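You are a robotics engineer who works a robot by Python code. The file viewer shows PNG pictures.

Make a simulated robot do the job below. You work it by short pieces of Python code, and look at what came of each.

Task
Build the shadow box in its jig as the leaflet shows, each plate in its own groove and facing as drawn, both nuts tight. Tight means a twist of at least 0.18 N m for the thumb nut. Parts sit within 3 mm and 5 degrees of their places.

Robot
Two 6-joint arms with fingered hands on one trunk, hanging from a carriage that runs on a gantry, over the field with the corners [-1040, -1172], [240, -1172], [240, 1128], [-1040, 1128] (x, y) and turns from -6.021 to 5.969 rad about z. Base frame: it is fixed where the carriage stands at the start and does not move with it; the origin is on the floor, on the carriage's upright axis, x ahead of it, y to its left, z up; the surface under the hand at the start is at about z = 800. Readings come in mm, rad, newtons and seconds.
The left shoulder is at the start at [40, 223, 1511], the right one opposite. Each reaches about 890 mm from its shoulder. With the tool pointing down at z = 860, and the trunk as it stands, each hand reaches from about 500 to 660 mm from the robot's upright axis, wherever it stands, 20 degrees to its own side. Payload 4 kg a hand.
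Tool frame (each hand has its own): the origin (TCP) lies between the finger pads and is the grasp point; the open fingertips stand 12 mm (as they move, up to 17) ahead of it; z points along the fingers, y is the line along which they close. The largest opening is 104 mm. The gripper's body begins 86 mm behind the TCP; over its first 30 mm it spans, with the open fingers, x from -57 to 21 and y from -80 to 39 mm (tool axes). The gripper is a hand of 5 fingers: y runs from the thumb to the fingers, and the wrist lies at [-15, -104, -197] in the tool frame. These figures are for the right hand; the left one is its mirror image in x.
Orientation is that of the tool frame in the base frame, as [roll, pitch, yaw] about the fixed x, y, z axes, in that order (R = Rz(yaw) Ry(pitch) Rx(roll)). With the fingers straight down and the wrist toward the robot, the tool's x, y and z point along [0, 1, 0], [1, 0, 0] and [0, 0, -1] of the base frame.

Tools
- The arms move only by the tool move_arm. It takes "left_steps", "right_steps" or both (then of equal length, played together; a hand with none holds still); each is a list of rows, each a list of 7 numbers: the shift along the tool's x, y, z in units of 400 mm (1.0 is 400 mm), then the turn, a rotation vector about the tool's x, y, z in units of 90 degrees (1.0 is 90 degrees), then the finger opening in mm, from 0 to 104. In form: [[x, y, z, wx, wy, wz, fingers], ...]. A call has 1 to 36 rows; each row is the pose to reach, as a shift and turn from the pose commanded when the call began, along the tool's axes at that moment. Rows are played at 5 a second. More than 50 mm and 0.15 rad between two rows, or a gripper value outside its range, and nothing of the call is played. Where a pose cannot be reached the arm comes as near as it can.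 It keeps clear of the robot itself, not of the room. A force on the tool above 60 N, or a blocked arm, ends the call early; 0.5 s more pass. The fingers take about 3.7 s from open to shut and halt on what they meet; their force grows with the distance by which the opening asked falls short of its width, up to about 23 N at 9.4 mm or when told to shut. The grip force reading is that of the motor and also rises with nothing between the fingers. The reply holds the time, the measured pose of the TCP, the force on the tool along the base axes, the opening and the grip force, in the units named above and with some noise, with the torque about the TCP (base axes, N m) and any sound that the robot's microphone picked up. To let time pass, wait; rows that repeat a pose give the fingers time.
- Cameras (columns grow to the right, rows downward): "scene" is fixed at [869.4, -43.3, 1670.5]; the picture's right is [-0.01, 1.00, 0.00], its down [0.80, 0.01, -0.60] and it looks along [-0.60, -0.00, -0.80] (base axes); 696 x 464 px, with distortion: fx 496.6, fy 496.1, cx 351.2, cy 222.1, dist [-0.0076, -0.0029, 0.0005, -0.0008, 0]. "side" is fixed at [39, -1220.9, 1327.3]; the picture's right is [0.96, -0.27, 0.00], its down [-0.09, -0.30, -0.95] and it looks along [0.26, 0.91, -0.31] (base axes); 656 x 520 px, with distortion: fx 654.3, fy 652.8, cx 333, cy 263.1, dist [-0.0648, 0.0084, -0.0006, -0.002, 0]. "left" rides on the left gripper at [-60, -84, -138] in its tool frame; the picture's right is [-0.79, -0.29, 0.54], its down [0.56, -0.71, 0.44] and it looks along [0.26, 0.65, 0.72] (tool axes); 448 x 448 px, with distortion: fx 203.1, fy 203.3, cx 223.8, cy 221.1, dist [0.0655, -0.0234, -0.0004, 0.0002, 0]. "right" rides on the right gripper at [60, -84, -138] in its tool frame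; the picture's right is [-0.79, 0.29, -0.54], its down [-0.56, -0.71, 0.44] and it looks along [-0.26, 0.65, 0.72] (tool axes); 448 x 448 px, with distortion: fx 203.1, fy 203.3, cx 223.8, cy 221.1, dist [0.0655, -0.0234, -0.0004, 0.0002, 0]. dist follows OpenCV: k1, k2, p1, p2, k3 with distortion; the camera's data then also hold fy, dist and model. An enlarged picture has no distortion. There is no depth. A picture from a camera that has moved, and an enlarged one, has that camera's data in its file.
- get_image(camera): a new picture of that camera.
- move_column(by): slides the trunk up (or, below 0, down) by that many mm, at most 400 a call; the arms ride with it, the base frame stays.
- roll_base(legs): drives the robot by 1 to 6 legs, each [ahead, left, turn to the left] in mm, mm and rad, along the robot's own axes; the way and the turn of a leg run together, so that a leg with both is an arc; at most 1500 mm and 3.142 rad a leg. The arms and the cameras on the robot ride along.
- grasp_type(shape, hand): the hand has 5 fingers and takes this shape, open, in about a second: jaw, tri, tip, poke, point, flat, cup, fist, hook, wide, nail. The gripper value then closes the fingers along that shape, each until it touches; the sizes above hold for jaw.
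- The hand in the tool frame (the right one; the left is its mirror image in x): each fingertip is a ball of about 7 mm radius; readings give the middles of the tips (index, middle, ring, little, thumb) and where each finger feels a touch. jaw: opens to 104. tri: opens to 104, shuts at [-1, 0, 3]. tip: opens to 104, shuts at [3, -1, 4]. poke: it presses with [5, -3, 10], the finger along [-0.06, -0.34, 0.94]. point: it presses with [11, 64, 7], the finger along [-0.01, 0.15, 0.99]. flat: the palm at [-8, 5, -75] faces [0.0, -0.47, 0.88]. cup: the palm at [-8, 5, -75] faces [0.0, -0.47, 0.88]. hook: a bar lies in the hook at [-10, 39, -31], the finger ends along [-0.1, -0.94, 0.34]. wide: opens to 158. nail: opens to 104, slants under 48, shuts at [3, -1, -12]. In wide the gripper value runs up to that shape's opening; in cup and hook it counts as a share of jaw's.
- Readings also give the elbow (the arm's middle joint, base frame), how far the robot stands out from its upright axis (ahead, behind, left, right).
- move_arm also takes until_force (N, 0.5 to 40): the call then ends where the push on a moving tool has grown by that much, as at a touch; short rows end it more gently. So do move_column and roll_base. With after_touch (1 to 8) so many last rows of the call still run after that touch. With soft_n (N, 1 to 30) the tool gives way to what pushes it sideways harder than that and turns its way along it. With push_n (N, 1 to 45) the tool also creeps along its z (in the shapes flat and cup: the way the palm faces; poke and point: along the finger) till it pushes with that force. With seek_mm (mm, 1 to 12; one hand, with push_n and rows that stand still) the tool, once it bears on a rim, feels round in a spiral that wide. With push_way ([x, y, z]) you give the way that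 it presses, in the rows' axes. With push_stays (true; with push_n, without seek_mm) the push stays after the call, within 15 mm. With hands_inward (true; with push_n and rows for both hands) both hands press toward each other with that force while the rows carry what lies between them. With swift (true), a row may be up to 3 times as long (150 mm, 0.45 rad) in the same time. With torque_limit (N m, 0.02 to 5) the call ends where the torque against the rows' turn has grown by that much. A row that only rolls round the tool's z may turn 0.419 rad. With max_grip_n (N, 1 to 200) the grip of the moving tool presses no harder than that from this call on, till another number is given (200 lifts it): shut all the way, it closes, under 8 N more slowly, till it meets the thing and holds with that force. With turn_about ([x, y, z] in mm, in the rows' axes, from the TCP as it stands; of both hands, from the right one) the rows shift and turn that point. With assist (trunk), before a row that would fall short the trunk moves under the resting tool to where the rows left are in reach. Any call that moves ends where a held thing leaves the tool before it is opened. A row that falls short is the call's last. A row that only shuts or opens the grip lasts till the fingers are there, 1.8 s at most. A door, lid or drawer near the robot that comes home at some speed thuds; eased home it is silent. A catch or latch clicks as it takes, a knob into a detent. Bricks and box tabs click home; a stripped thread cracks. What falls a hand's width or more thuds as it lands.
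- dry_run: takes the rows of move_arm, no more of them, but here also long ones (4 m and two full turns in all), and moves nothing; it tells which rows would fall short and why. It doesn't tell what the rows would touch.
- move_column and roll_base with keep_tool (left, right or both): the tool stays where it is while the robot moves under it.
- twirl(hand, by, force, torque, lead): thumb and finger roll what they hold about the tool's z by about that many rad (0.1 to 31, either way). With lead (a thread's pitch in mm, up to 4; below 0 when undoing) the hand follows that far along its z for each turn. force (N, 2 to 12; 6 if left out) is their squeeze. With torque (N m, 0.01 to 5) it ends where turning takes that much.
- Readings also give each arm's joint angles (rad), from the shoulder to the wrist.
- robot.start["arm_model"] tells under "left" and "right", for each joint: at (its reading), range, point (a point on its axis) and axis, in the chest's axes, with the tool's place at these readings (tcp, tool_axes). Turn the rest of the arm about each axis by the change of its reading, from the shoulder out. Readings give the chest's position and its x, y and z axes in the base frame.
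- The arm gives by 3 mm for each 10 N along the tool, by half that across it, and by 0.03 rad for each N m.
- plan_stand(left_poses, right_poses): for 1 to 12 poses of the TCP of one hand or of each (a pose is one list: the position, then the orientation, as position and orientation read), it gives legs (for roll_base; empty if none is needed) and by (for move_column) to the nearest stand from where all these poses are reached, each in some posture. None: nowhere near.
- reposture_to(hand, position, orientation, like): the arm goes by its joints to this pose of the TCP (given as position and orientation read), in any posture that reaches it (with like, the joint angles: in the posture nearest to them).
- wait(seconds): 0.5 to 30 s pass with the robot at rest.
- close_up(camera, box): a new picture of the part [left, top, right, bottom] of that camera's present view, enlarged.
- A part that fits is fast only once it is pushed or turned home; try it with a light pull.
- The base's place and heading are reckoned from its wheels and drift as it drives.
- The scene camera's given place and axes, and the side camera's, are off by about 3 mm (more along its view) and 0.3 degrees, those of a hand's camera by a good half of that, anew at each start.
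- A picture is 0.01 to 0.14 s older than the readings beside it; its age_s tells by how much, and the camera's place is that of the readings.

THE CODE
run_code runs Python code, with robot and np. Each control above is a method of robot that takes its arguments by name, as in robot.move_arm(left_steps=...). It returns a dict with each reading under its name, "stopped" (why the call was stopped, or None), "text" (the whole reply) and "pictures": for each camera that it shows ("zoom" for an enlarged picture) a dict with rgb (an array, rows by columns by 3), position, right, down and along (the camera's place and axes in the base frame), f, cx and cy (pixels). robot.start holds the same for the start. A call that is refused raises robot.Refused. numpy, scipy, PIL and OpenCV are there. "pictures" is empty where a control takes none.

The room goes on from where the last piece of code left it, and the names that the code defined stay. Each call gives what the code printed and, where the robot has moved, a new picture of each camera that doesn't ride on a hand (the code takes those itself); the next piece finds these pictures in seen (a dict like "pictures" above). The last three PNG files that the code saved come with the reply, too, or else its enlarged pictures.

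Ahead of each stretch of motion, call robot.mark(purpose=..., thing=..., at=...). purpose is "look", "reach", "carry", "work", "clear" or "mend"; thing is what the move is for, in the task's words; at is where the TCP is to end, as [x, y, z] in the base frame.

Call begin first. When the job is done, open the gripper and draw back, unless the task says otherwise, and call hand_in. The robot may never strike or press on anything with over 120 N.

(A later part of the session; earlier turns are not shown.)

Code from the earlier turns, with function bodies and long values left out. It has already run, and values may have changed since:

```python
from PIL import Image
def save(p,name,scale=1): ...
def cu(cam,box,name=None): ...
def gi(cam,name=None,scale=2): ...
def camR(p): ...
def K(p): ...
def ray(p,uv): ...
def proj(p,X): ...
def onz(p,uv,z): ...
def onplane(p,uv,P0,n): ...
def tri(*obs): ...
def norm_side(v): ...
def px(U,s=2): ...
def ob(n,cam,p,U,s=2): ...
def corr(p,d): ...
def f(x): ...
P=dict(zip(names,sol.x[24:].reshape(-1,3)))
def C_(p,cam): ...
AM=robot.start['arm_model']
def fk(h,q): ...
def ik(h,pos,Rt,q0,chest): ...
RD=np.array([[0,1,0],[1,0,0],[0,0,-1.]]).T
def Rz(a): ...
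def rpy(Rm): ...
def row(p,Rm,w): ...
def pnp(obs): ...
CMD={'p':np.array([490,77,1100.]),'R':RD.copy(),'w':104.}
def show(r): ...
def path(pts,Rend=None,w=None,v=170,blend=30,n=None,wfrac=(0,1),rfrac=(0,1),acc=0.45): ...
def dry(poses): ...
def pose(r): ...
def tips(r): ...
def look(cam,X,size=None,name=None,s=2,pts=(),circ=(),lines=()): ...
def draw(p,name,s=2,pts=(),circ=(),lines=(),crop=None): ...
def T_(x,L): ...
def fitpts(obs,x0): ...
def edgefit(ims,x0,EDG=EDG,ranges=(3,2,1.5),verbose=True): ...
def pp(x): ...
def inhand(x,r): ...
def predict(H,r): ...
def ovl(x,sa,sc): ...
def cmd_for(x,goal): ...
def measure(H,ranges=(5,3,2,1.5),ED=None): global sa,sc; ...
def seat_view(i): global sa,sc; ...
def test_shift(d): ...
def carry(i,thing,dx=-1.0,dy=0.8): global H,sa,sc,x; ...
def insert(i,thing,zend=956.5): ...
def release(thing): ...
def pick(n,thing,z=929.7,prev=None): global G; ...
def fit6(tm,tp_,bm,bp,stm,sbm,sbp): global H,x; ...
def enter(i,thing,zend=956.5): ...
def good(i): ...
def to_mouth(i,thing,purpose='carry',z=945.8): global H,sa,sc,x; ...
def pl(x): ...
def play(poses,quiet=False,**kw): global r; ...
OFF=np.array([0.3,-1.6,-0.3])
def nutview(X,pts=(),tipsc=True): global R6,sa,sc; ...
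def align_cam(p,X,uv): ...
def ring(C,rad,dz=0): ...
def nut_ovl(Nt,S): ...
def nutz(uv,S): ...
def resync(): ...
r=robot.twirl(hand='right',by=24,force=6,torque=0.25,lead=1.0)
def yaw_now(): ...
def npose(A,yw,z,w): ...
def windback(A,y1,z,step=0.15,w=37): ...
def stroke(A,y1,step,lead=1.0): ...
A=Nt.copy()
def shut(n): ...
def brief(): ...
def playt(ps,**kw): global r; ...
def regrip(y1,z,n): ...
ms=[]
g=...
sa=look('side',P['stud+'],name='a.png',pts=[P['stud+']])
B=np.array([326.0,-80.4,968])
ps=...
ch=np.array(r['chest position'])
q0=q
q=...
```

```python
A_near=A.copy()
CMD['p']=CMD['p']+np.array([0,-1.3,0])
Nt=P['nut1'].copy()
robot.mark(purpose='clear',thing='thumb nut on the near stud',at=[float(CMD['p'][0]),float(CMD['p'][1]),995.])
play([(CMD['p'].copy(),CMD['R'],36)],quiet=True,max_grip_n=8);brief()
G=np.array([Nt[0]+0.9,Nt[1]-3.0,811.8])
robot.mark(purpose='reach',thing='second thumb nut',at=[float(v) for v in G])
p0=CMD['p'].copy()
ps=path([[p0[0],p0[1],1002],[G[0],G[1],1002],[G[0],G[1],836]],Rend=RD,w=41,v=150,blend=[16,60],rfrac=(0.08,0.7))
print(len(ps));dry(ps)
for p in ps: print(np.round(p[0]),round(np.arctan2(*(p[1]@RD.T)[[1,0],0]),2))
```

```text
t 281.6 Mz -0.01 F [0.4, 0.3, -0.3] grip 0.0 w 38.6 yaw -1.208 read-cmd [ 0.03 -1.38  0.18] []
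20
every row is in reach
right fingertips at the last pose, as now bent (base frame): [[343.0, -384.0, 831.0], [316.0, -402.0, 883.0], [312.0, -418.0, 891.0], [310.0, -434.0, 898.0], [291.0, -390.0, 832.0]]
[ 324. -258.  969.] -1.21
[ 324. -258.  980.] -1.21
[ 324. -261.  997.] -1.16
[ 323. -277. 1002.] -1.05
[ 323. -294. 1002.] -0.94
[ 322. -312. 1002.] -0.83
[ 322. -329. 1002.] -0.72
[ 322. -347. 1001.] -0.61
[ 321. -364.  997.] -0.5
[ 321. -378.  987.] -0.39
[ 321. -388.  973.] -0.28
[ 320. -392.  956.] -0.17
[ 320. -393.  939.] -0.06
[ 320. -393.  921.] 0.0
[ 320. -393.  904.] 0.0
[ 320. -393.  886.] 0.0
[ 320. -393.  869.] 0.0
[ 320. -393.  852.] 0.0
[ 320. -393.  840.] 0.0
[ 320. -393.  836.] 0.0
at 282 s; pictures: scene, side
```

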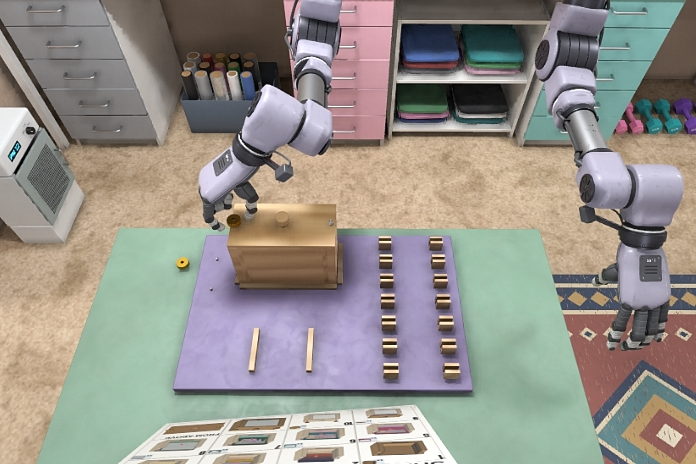

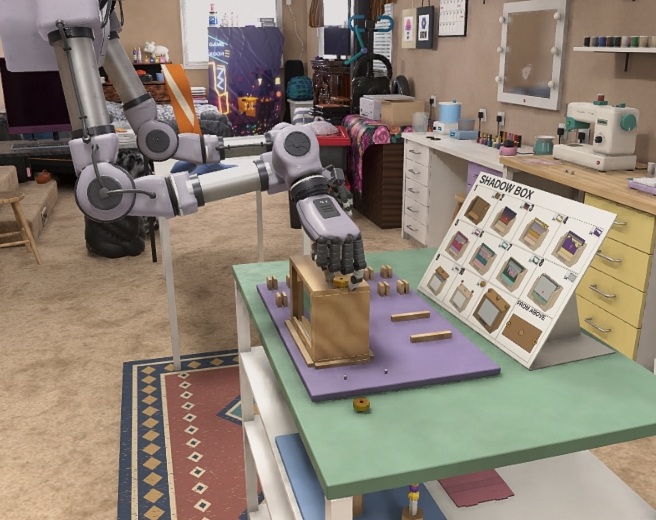

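```python
play(ps,quiet=True);brief()
print(r['right_position'],r['right_orientation'],r['right_fingertips'])
nutview(Nt+[0,0,8],pts=[Nt])
```

```text
t 286.0 Mz -0.02 F [0.2, -0.6, 0.0] grip 0.1 w 41.3 yaw 0.0 read-cmd [-1.41  0.66 -1.8 ] []
[318.7, -391.1, 834.5] [-3.141, -0.001, 1.561] [[8.7, 26.9, 4.2], [-9.9, -4.1, -46.8], [-26.6, -7.2, -54.9], [-42.2, -9.7, -61.1], [-1.2, -27.9, 2.8]]
at 286 s; pictures: scene, side, a.png, b.png, c.png
```

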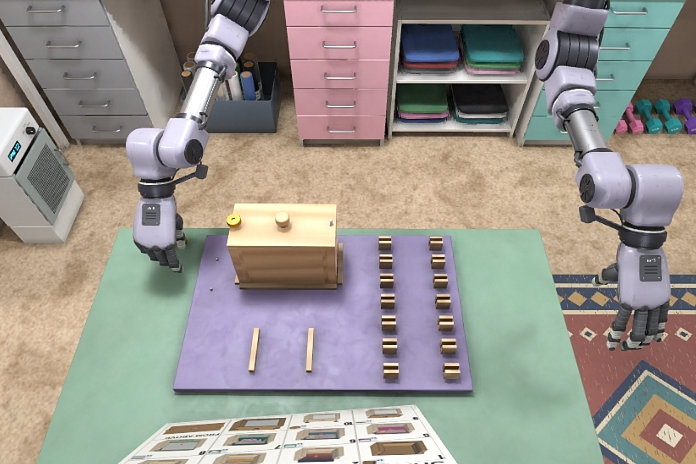

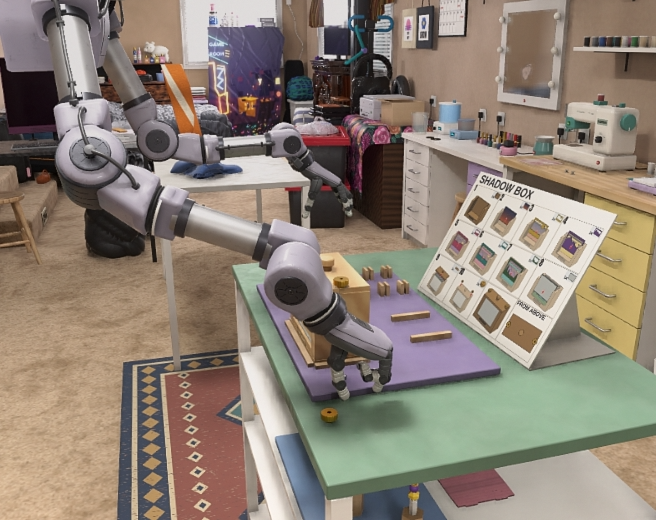

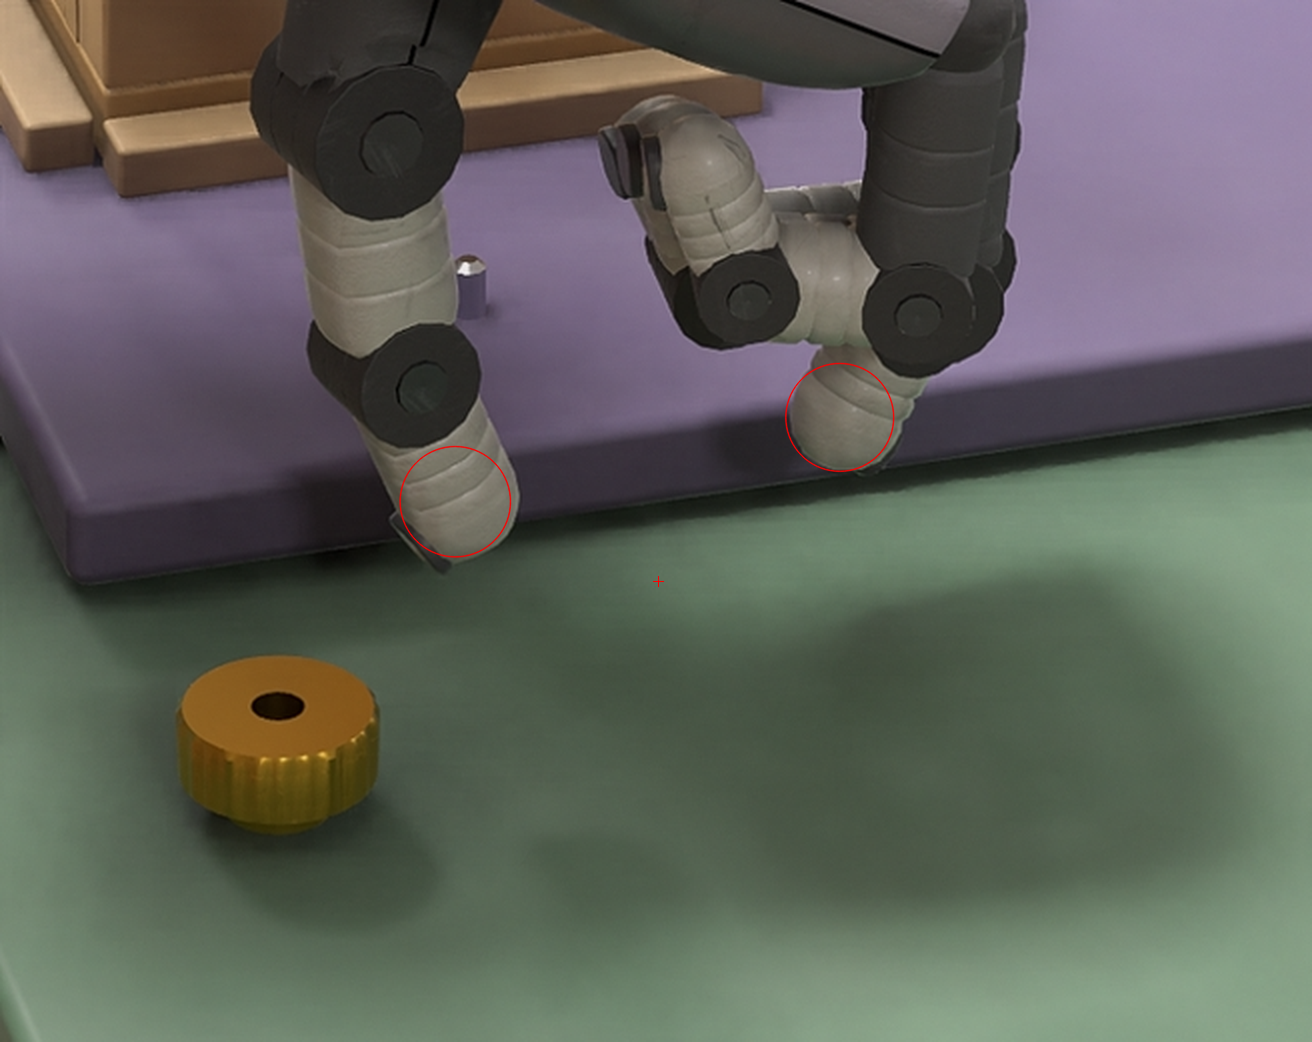

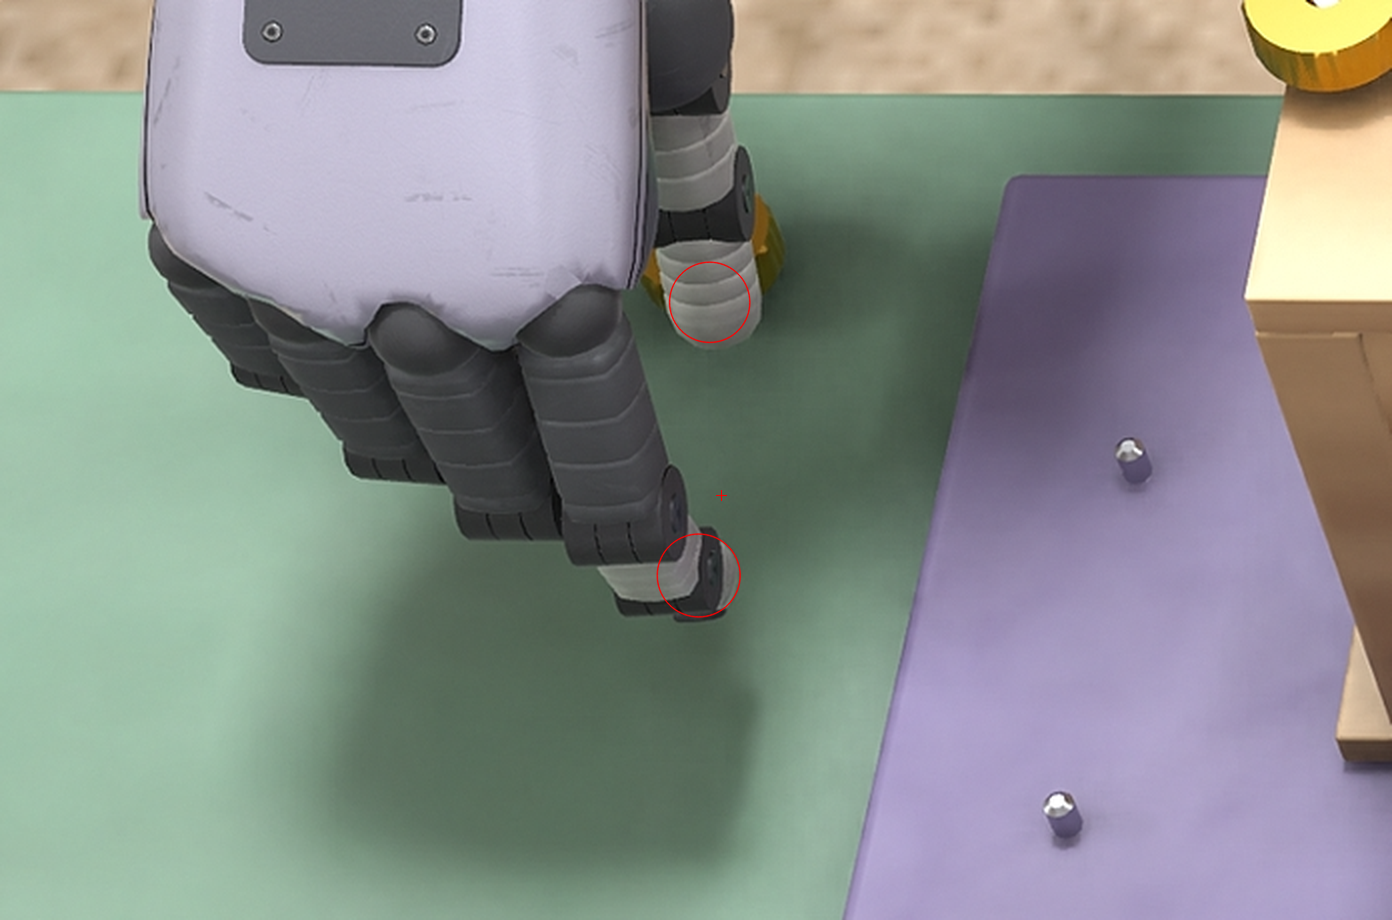

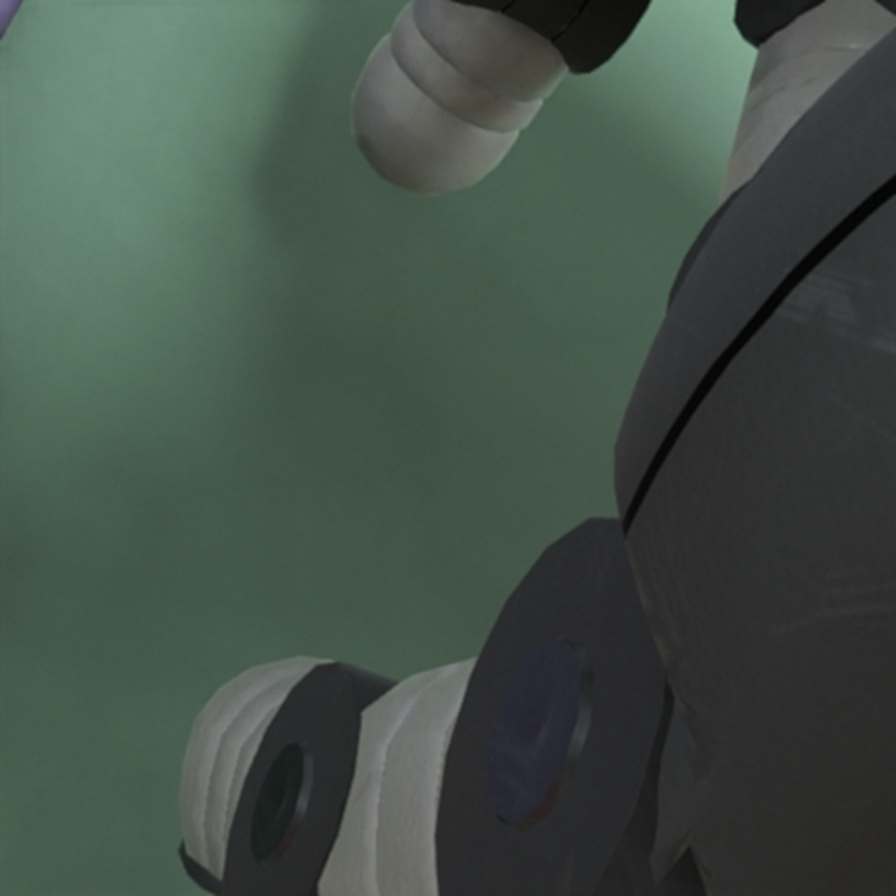

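```python
print(r['text'])
N1=onplane(sa,px((278,706)),np.array([0,0,813.56]),np.array([0,0,1.]));print(N1, N1-Nt)
def ring(c,rad,n=40): return [np.array(c)+[rad*np.cos(t),rad*np.sin(t),0] for t in np.linspace(0,2*np.pi,n,endpoint=False)]
pts=[N1]+ring(N1,12.75,16)+ring(N1-[0,0,10],12.75,16)
sa=look('side',N1,name='a.png',pts=pts);sc=look('scene',N1,name='b.png',pts=pts)
H=gi('right');draw(H,'c.png',2,pts=[N1-OFF])
```

```text
clock: 286.0
left_position: [478.5, 389.3, 912.2]
left_orientation: [3.141, 0.0, 1.572]
left_force: [0.1, -0.6, 1.0]
left_moment: [0.02, -0.01, -0.02]
left_width: 103.6
left_grip_force: 0.1
left_shape: jaw
left_fingertips: [[-11.2, 58.2, 3.6], [10.8, 59.2, 4.0], [31.2, 58.7, 0.5], [54.2, 54.3, -17.8], [-0.1, -58.6, 2.8]]
left_joint angles: [0.295, -0.122, 0.0, 1.321, -0.14, -0.972, 0.038]
left_elbow: [63.4, 355.0, 1122.9]
right_position: [318.7, -391.1, 834.5]
right_orientation: [-3.141, -0.001, 1.561]
right_force: [0.2, -0.6, 0.0]
right_moment: [-0.01, 0.0, -0.02]
right_width: 41.3
right_grip_force: 0.1
right_shape: tip
right_fingertips: [[8.7, 26.9, 4.2], [-9.9, -4.1, -46.8], [-26.6, -7.2, -54.9], [-42.2, -9.7, -61.1], [-1.2, -27.9, 2.8]]
right_joint angles: [-0.01, 0.654, 0.0, 1.169, 0.949, -0.63, -0.398]
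right_elbow: [-37.2, -257.8, 1167.9]
right joints allow a turn about the tool's z of: [2.269, -0.698]
trunk travel left (down, up): [-614.0, 186.0]
robot x, y, heading: [-104.8, 175.9, 0.002]
stands out: [660.0, 94.0, 285.0, 628.0]
chest position: [-105.1, 174.7, 1441.4]
chest axes: [[1.0, 0.0007, -0.0001], [-0.0007, 1.0, 0.0], [0.0001, 0.0, 1.0]]
[ 264.33 -406.13  813.56] [-55.18 -15.77   0.  ]
at 286 s; pictures: a.png, b.png, c.png
```

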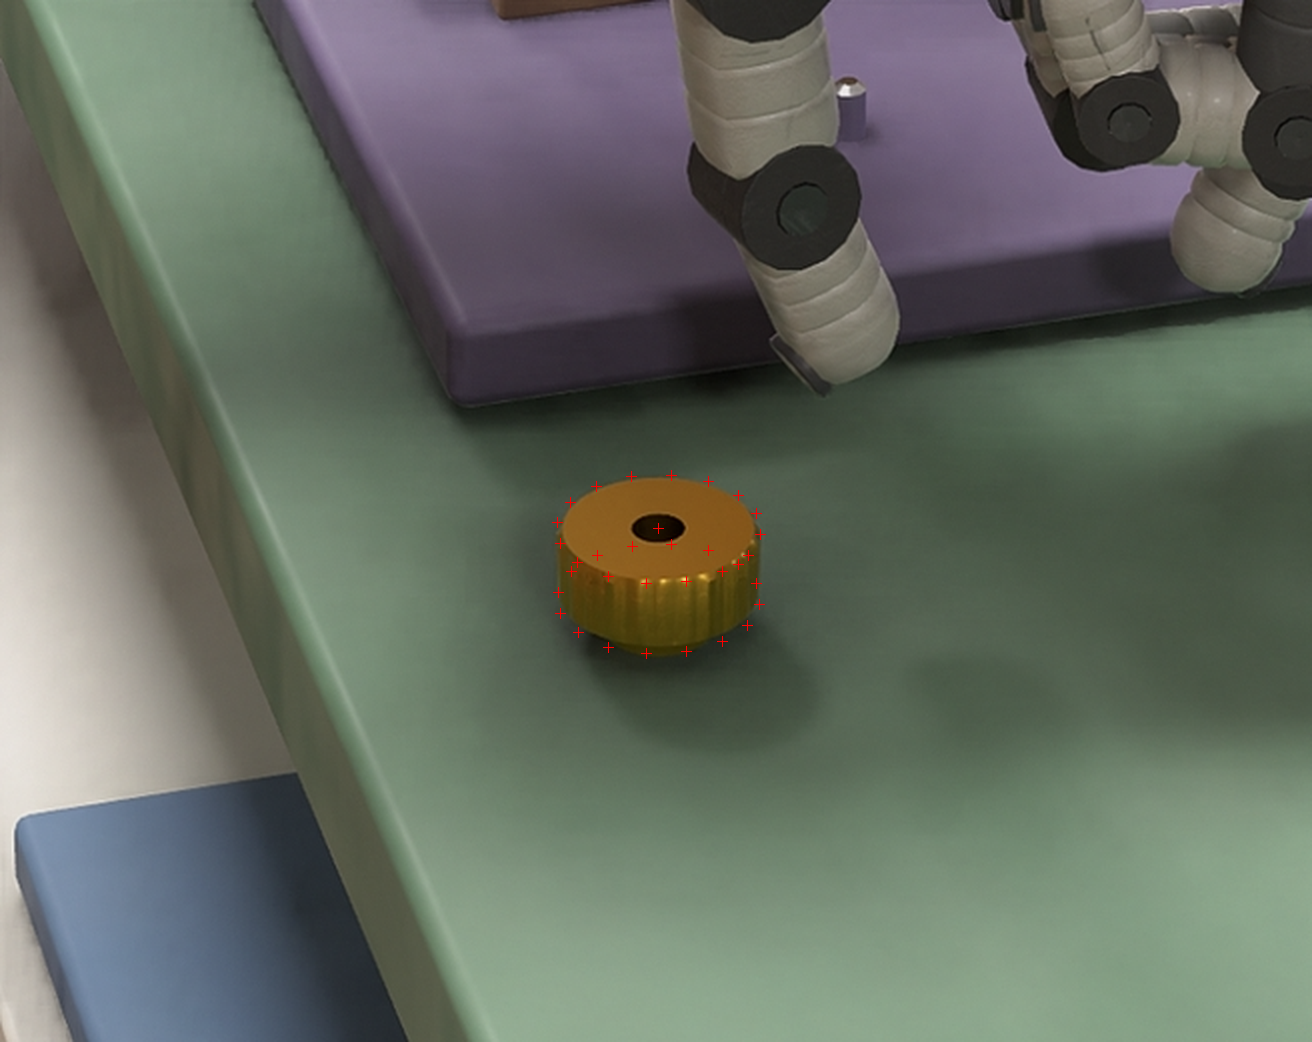

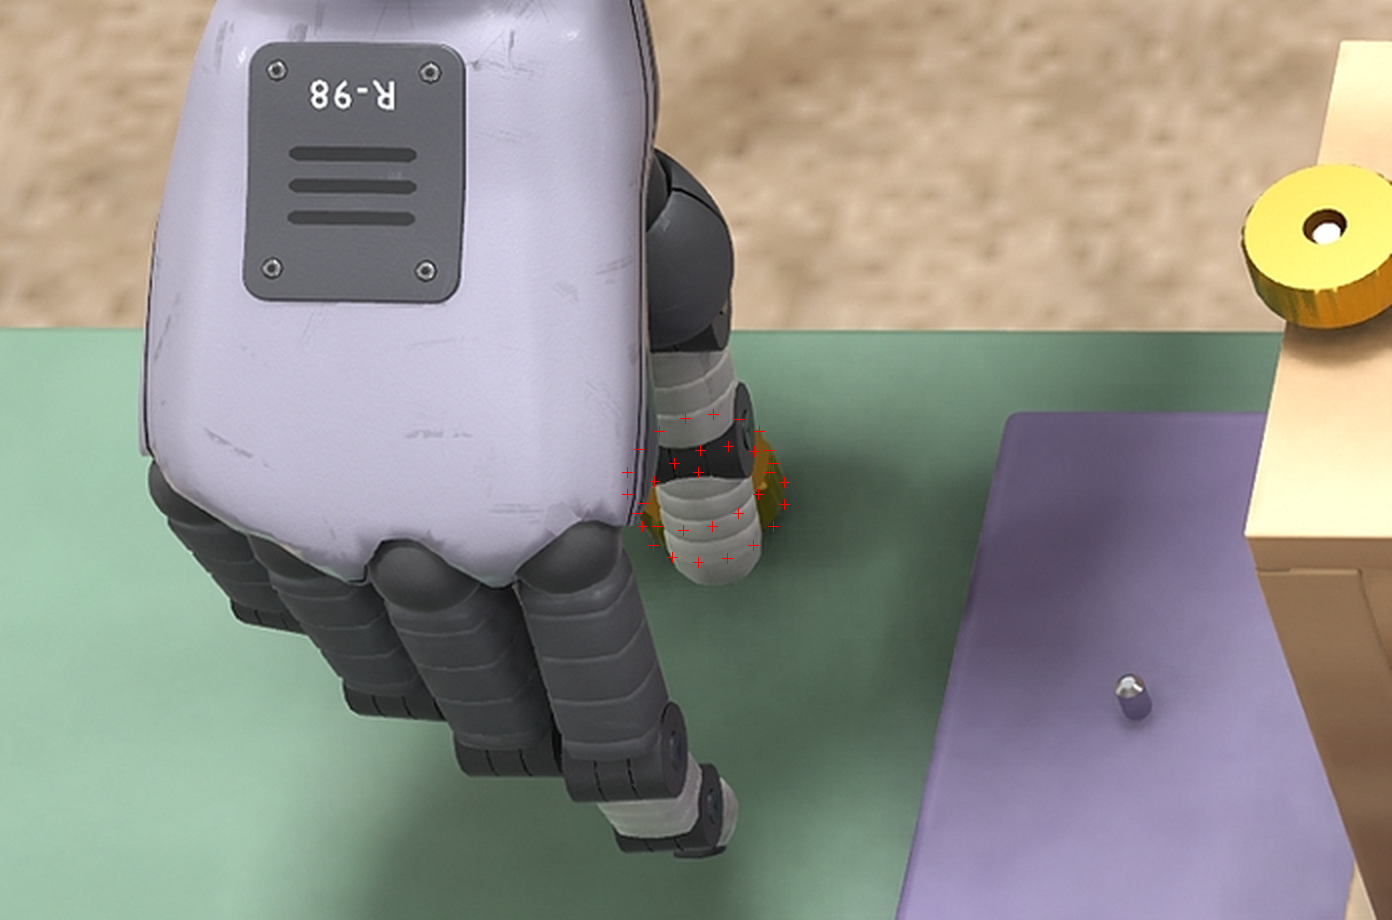

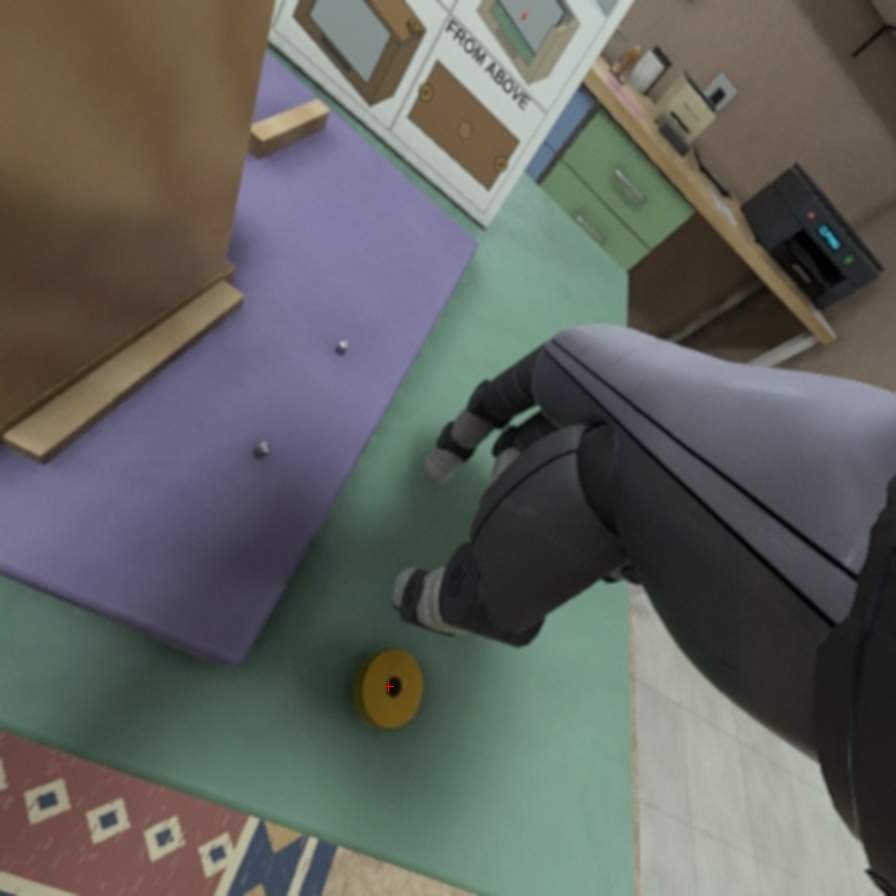

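```python
def ring(c,rad,dz=0,n=48): return np.array([np.array(c,float)+[rad*np.cos(t),rad*np.sin(t),dz] for t in np.linspace(0,2*np.pi,n)])
CMD['p']=np.array([319.3,-392.8,834.5]);CMD['R']=Rz(-0.007)@RD
Nt=N1+[0,-0.2,0];P['nut1b']=Nt.copy()
G=np.array([Nt[0]+0.9,Nt[1]-3.0,811.8])
robot.mark(purpose='reach',thing='second thumb nut',at=[float(v) for v in G])
ps=path([[292,-401,839],[G[0],G[1],835],[G[0],G[1],827]],Rend=RD,w=41,v=90,blend=[14,5])
for p in ps: print(np.round(p[0],1))
dry(ps)
play(ps,quiet=True);brief()
print(r['right_position'],r['right_orientation'],r['right_fingertips'])
nutview(Nt+[0,0,4],pts=[Nt])
```

```text
[ 315.7 -393.9  835.1]
[ 305.1 -397.1  836.8]
[ 289.2 -401.9  837.9]
[ 273.4 -406.8  836.2]
[ 265.3 -409.3  830.8]
[ 265.2 -409.3  827. ]
every row is in reach
right fingertips at the last pose, as now bent (base frame): [[292.0, -400.0, 824.0], [261.0, -418.0, 875.0], [258.0, -434.0, 883.0], [255.0, -450.0, 890.0], [237.0, -409.0, 825.0]]
t 287.8 Mz -0.019 F [0.1, 0.4, -0.1] grip 0.1 w 41.3 yaw -0.0 read-cmd [ 0.17  0.13 -0.2 ] []
[265.1, -407.6, 827.1] [3.141, -0.002, 1.571] [[8.7, 26.9, 4.2], [-9.9, -4.1, -46.8], [-26.6, -7.2, -54.9], [-42.2, -9.7, -61.1], [-1.2, -27.9, 2.8]]
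at 288 s; pictures: scene, side, a.png, b.png, c.png
```

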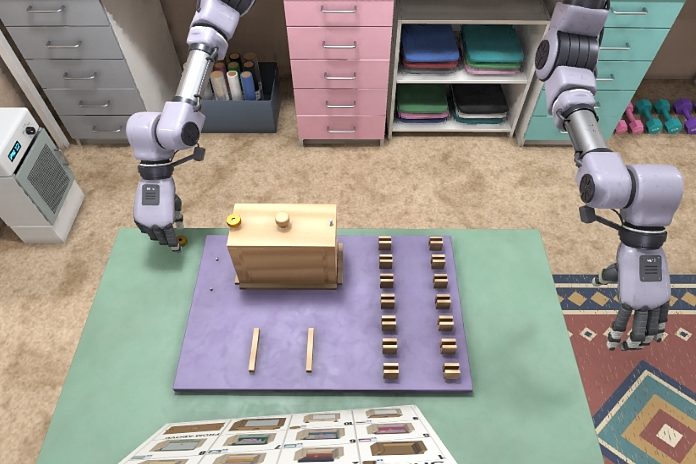

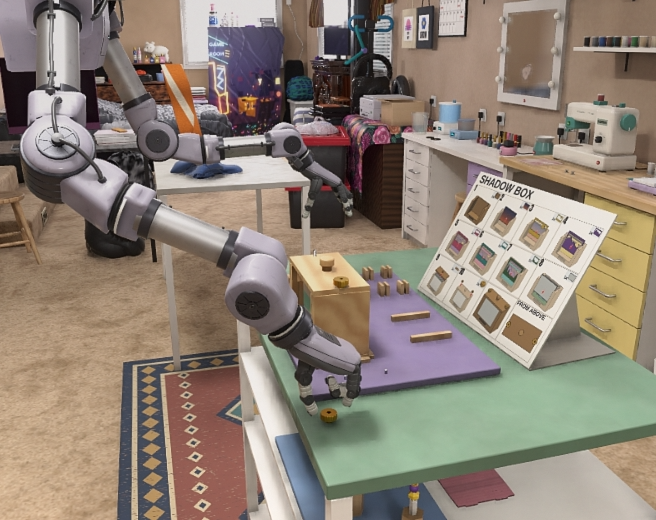

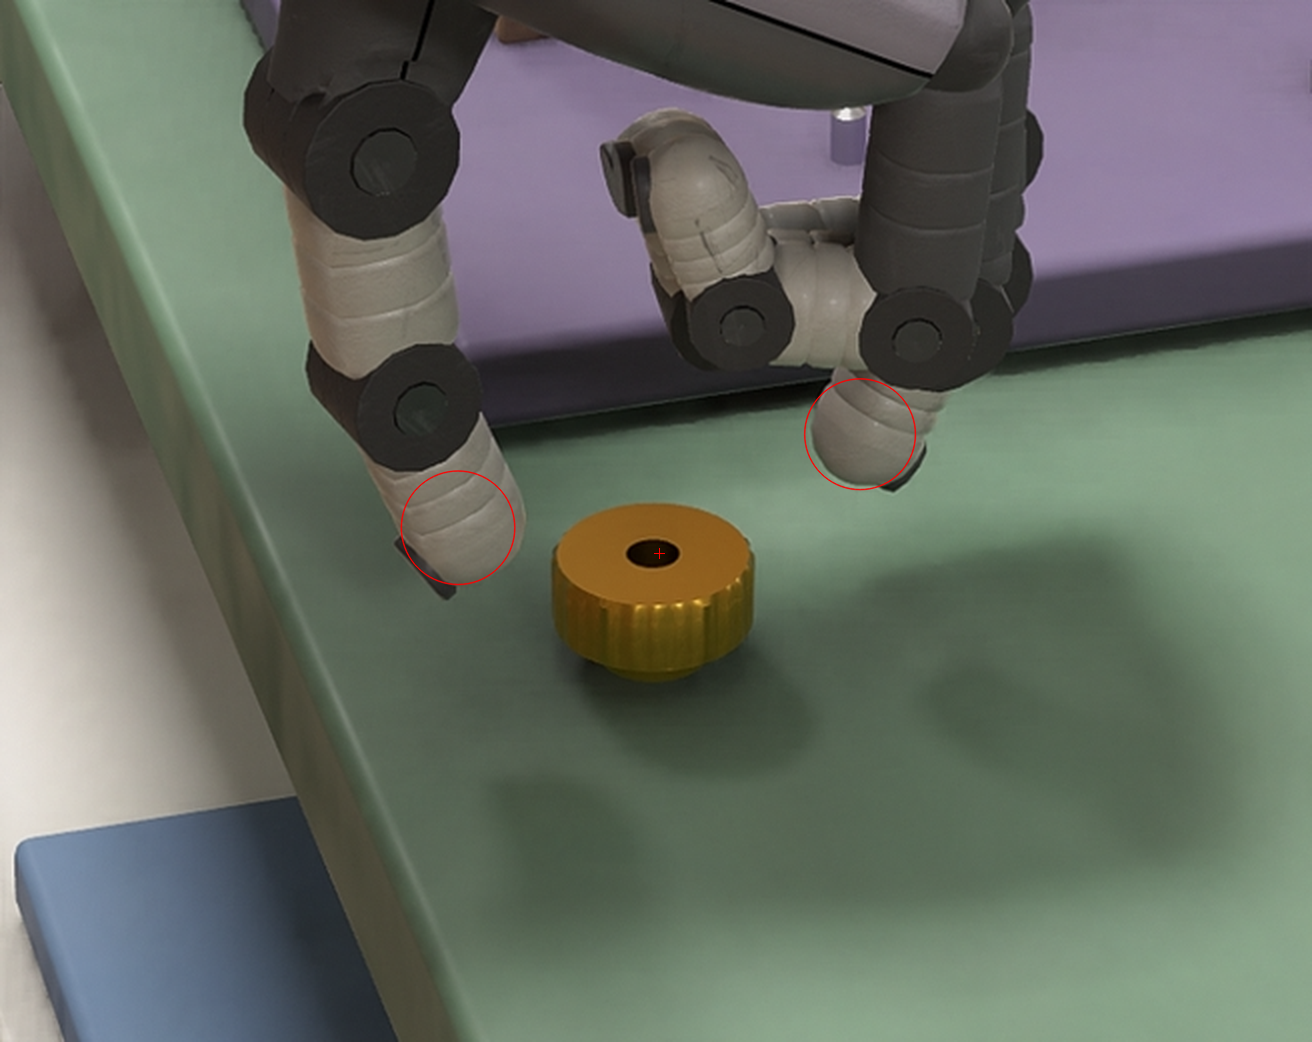

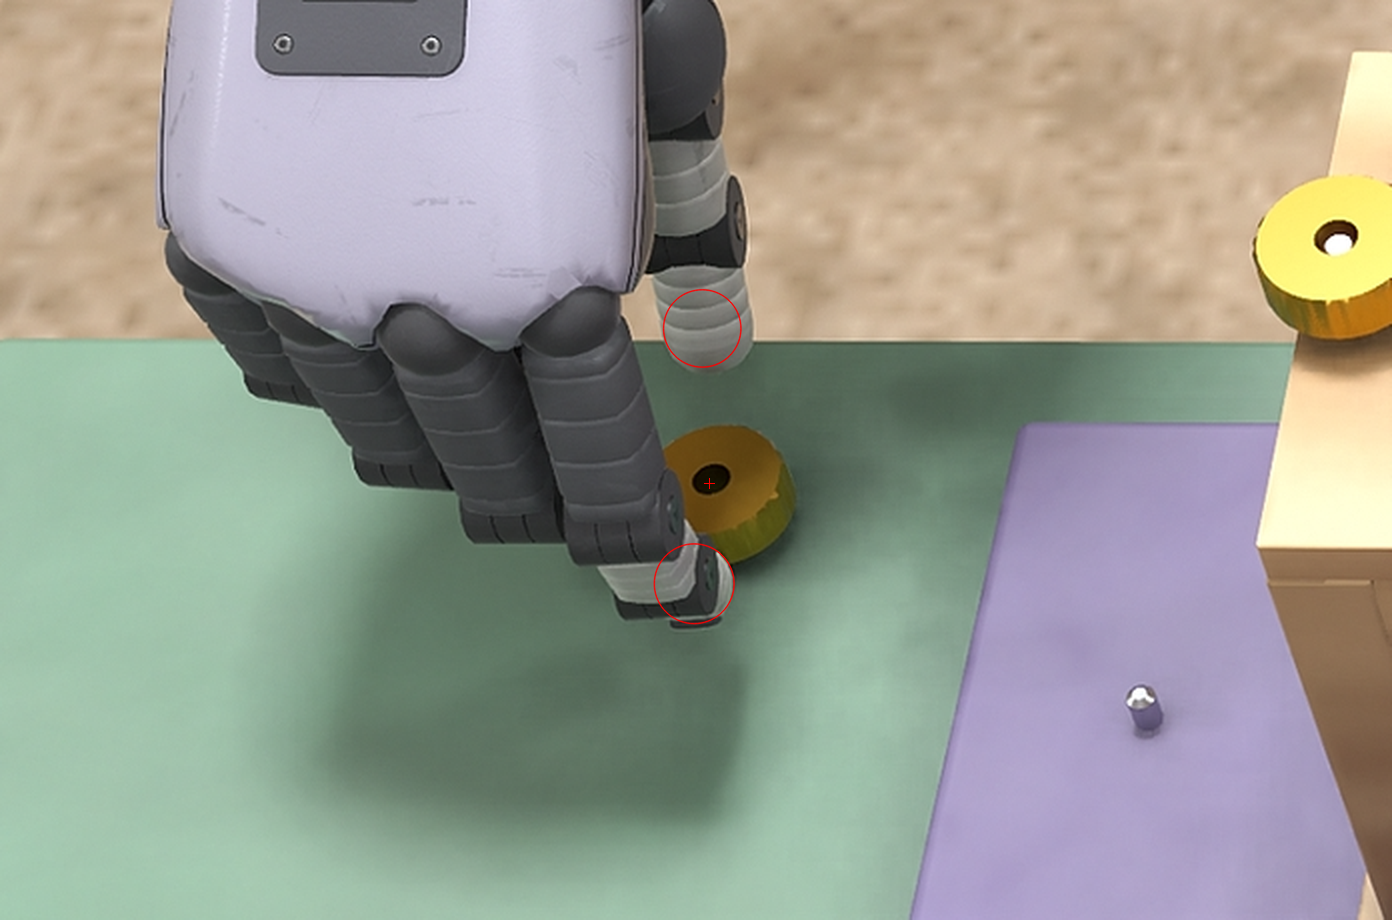

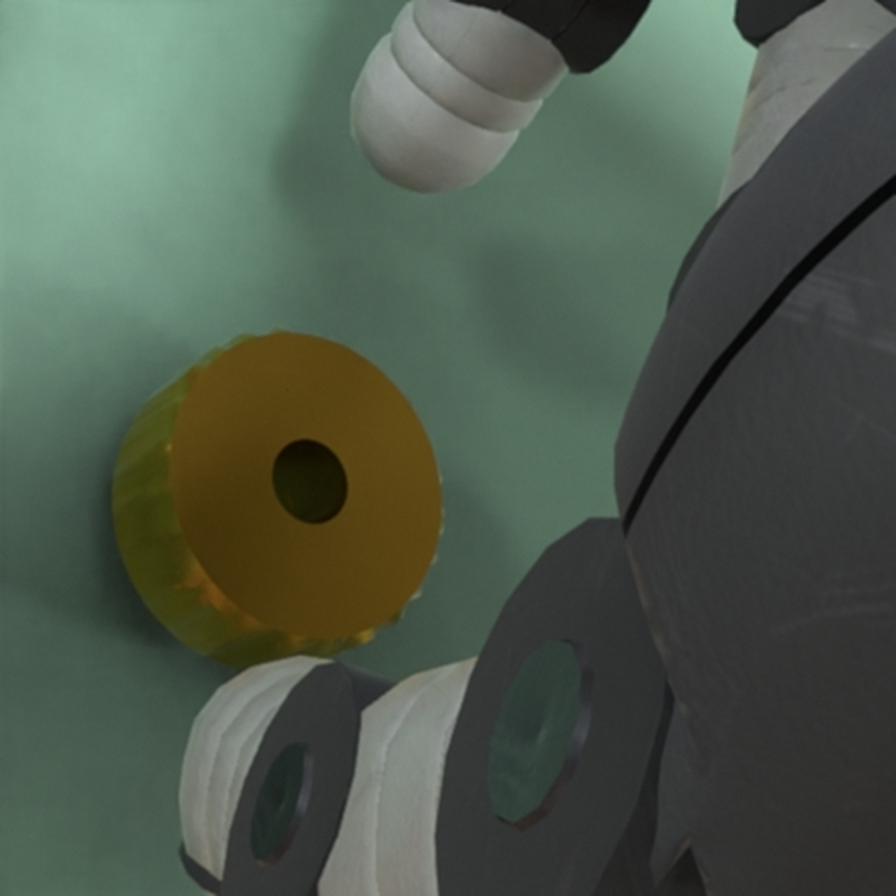

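```python
X,res=tri((sa,px((653,554))),(sc,px((711,479))));print(X,res)
Nt=np.array([X[0],X[1],813.56])
G=np.array([Nt[0]+0.5,Nt[1]-3.0,811.9])
robot.mark(purpose='reach',thing='second thumb nut',at=[float(v) for v in G])
ps=path([G],w=37,v=40,acc=0.3);print(len(ps))
play(ps,quiet=True,until_force=4);brief()
if not r['stopped']:
    play([(G,RD,0)],quiet=True,max_grip_n=8);brief()
print(r['right_position'],r['right_orientation'],r['right_fingertips'],r.get('right_touch'))
nutview(Nt,pts=[Nt])
```

```text
[ 263.59 -406.16  813.41] [0.06 0.06]
4
t 289.1 Mz 0.012 F [0.3, 1.0, -0.7] grip 0.0 w 38.0 yaw -0.0 read-cmd [-0.79  0.26  1.2 ] []
t 290.6 Mz -0.02 F [-0.1, 0.7, -1.1] grip 7.6 w 22.2 yaw 0.0 read-cmd [-0.79  0.16  1.4 ] []
[263.0, -407.4, 813.6] [3.141, -0.002, 1.571] [[6.4, 15.6, 3.6], [-10.3, -2.6, -52.3], [-25.8, -7.4, -60.3], [-42.5, -10.0, -66.7], [-1.2, -18.2, 3.2]] [[6.4, 11.9, 4.5], None, None, None, [0.1, -13.3, 2.8]]
at 291 s; pictures: scene, side, a.png, b.png, c.png
```

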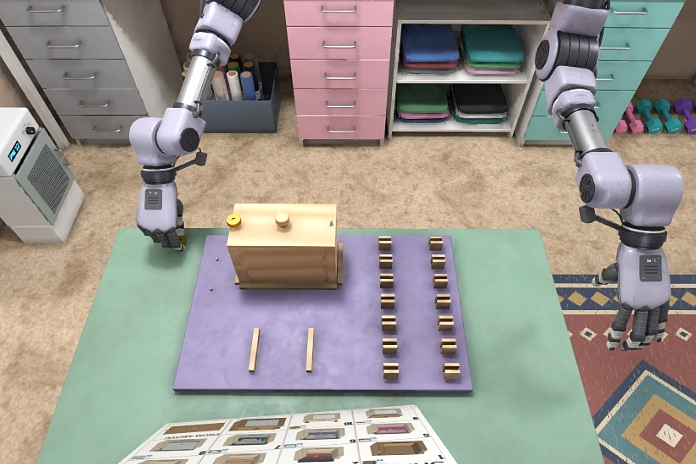

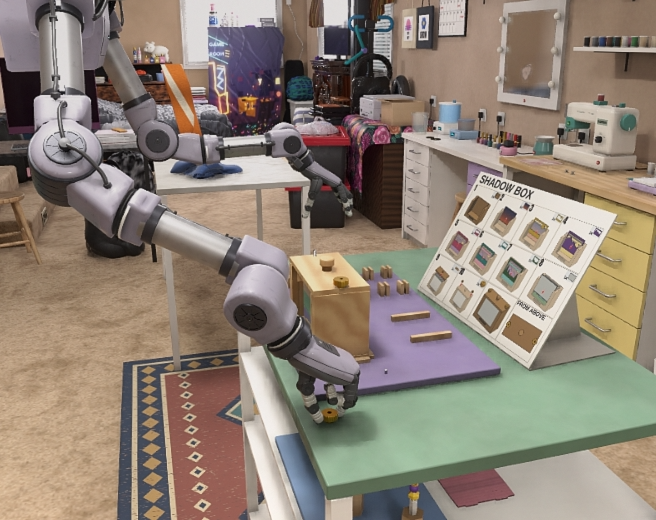

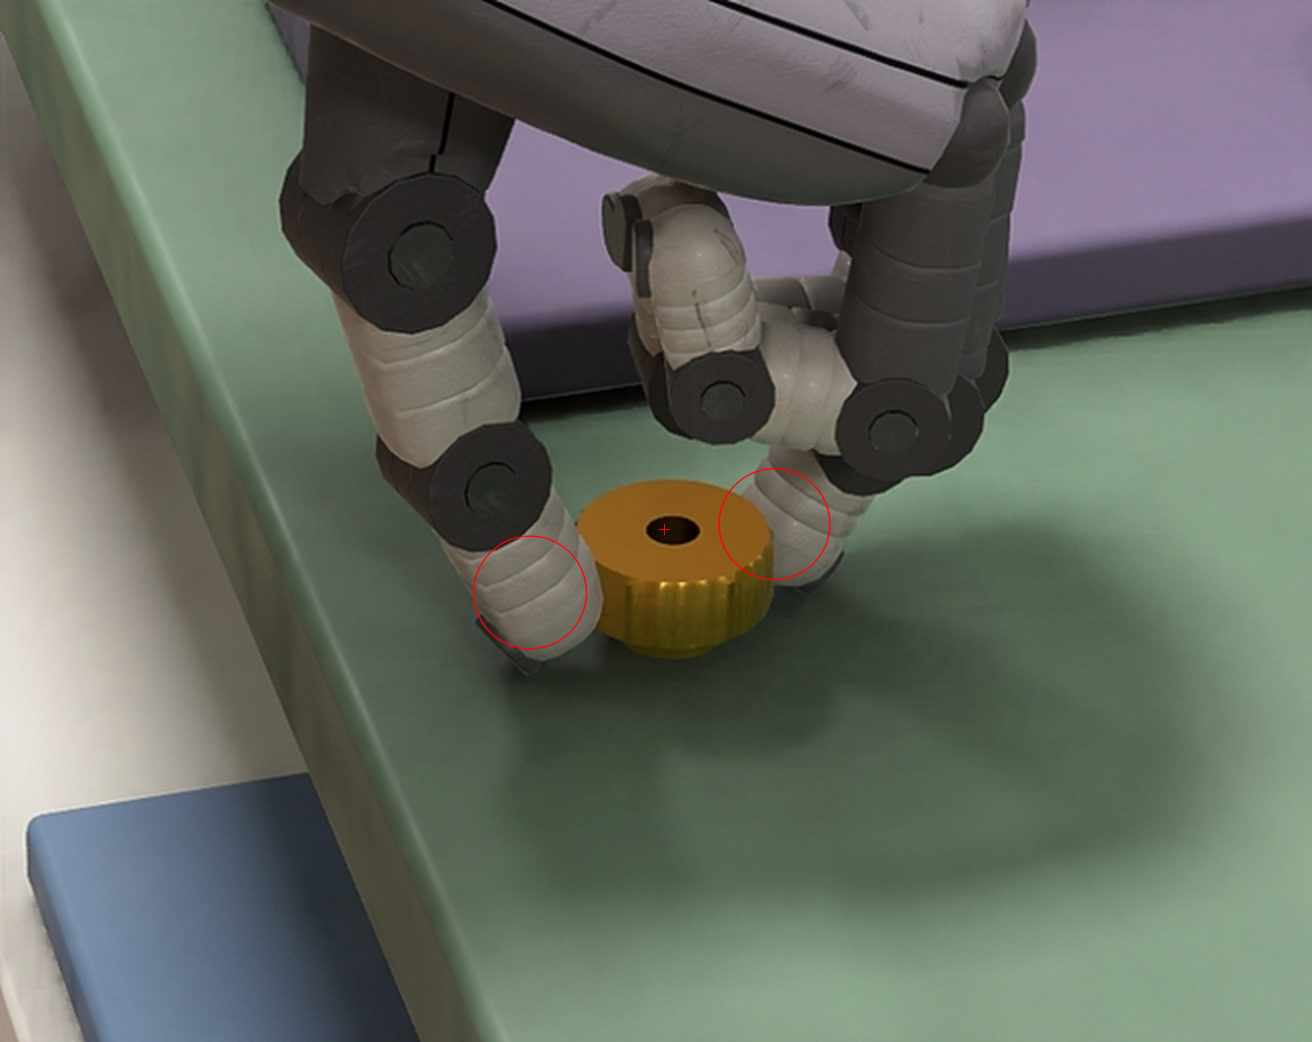

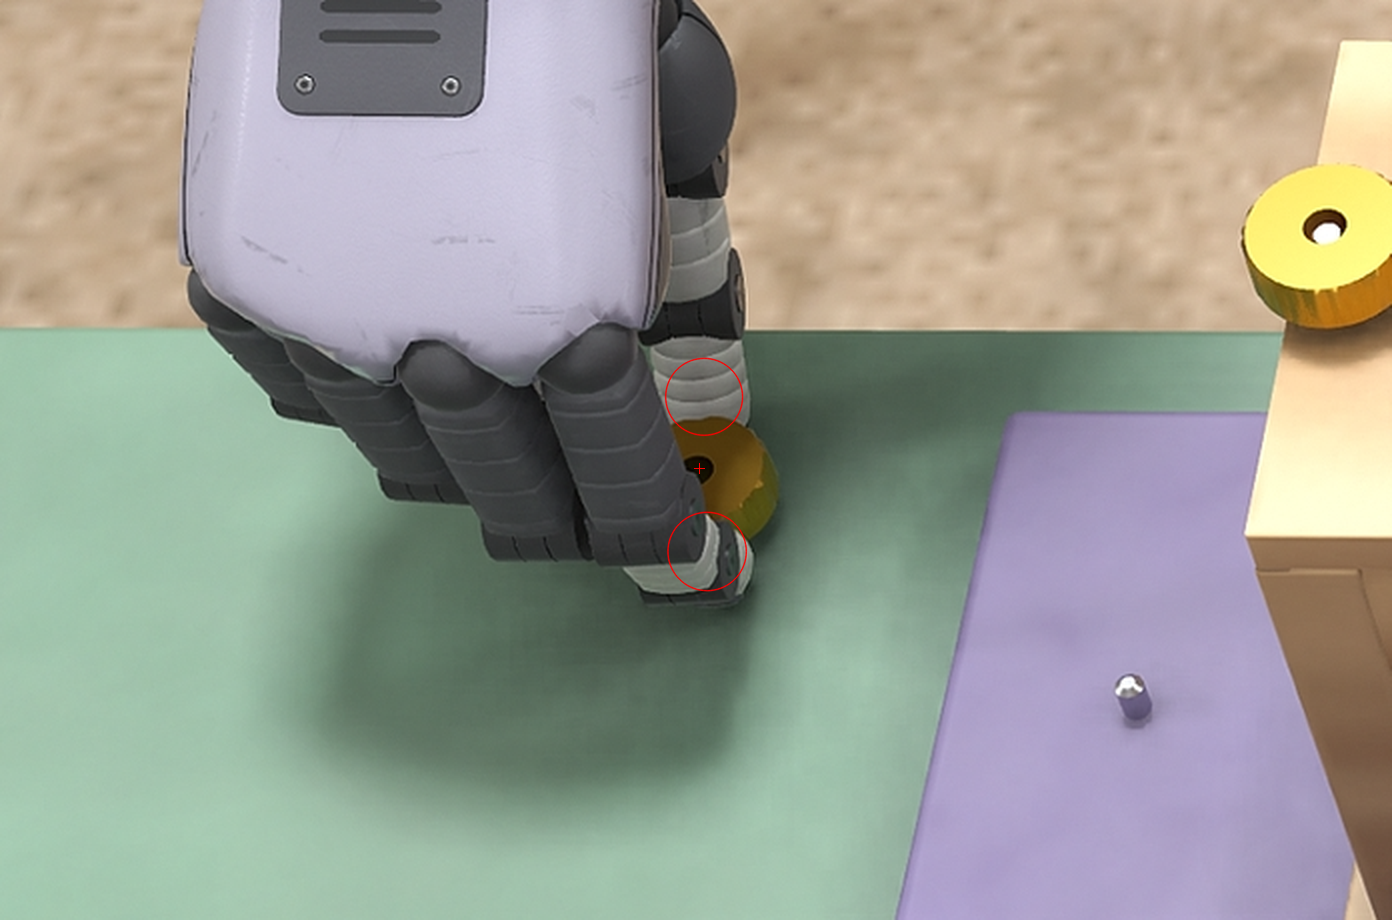

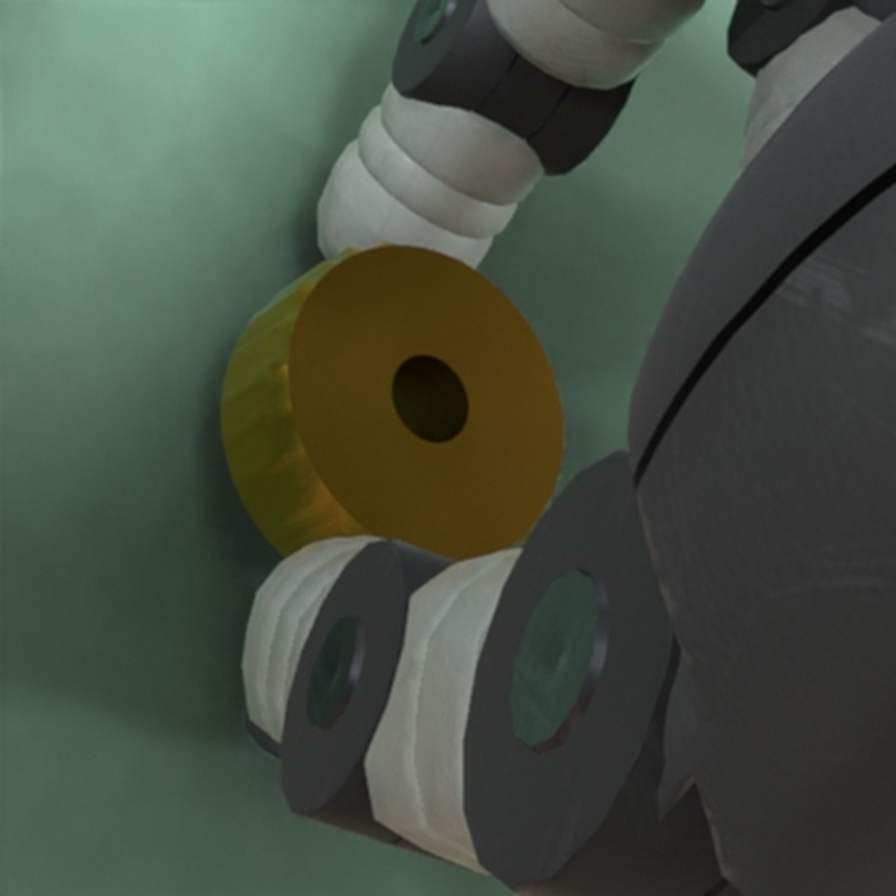

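```python
X,res=tri((sa,px((673,531))),(sc,px((696,470))));print('nut',X,res,X-CMD['p'])
NO=np.array([X[0],X[1],813.56])-CMD['p']
S=P['stud+'].copy()
sS=look('side',S,name='a.png',pts=[S]);cS=look('scene',S)
Image.fromarray(draw(cS,None,6,pts=[S],crop=(S,300,300))).save('b.png')
print(proj(cS,S))
T=np.array([325.7,-256.7,1003.])
ps=path([[CMD['p'][0]+2,CMD['p'][1]+2,860],[285,-375,1003],T],v=170,blend=[25,60])
print(len(ps));dry(ps)
for p in ps: print(np.round(p[0]))
```

```text
nut [ 264.33 -406.7   813.59] [0.25 0.25] [0.23 2.46 1.69]
[353.34 234.49]
12
every row is in reach
right fingertips at the last pose, as now bent (base frame): [[342.0, -249.0, 1000.0], [323.0, -266.0, 1056.0], [319.0, -282.0, 1064.0], [316.0, -298.0, 1070.0], [308.0, -257.0, 1001.0]]
[ 264. -409.  819.]
[ 265. -408.  840.]
[ 268. -404.  870.]
[ 271. -398.  900.]
[ 275. -391.  931.]
[ 280. -383.  960.]
[ 287. -367.  986.]
[ 296. -341. 1000.]
[ 307. -312. 1003.]
[ 317. -283. 1003.]
[ 323. -263. 1003.]
[ 326. -257. 1003.]
at 291 s; pictures: scene, side, a.png, b.png
```

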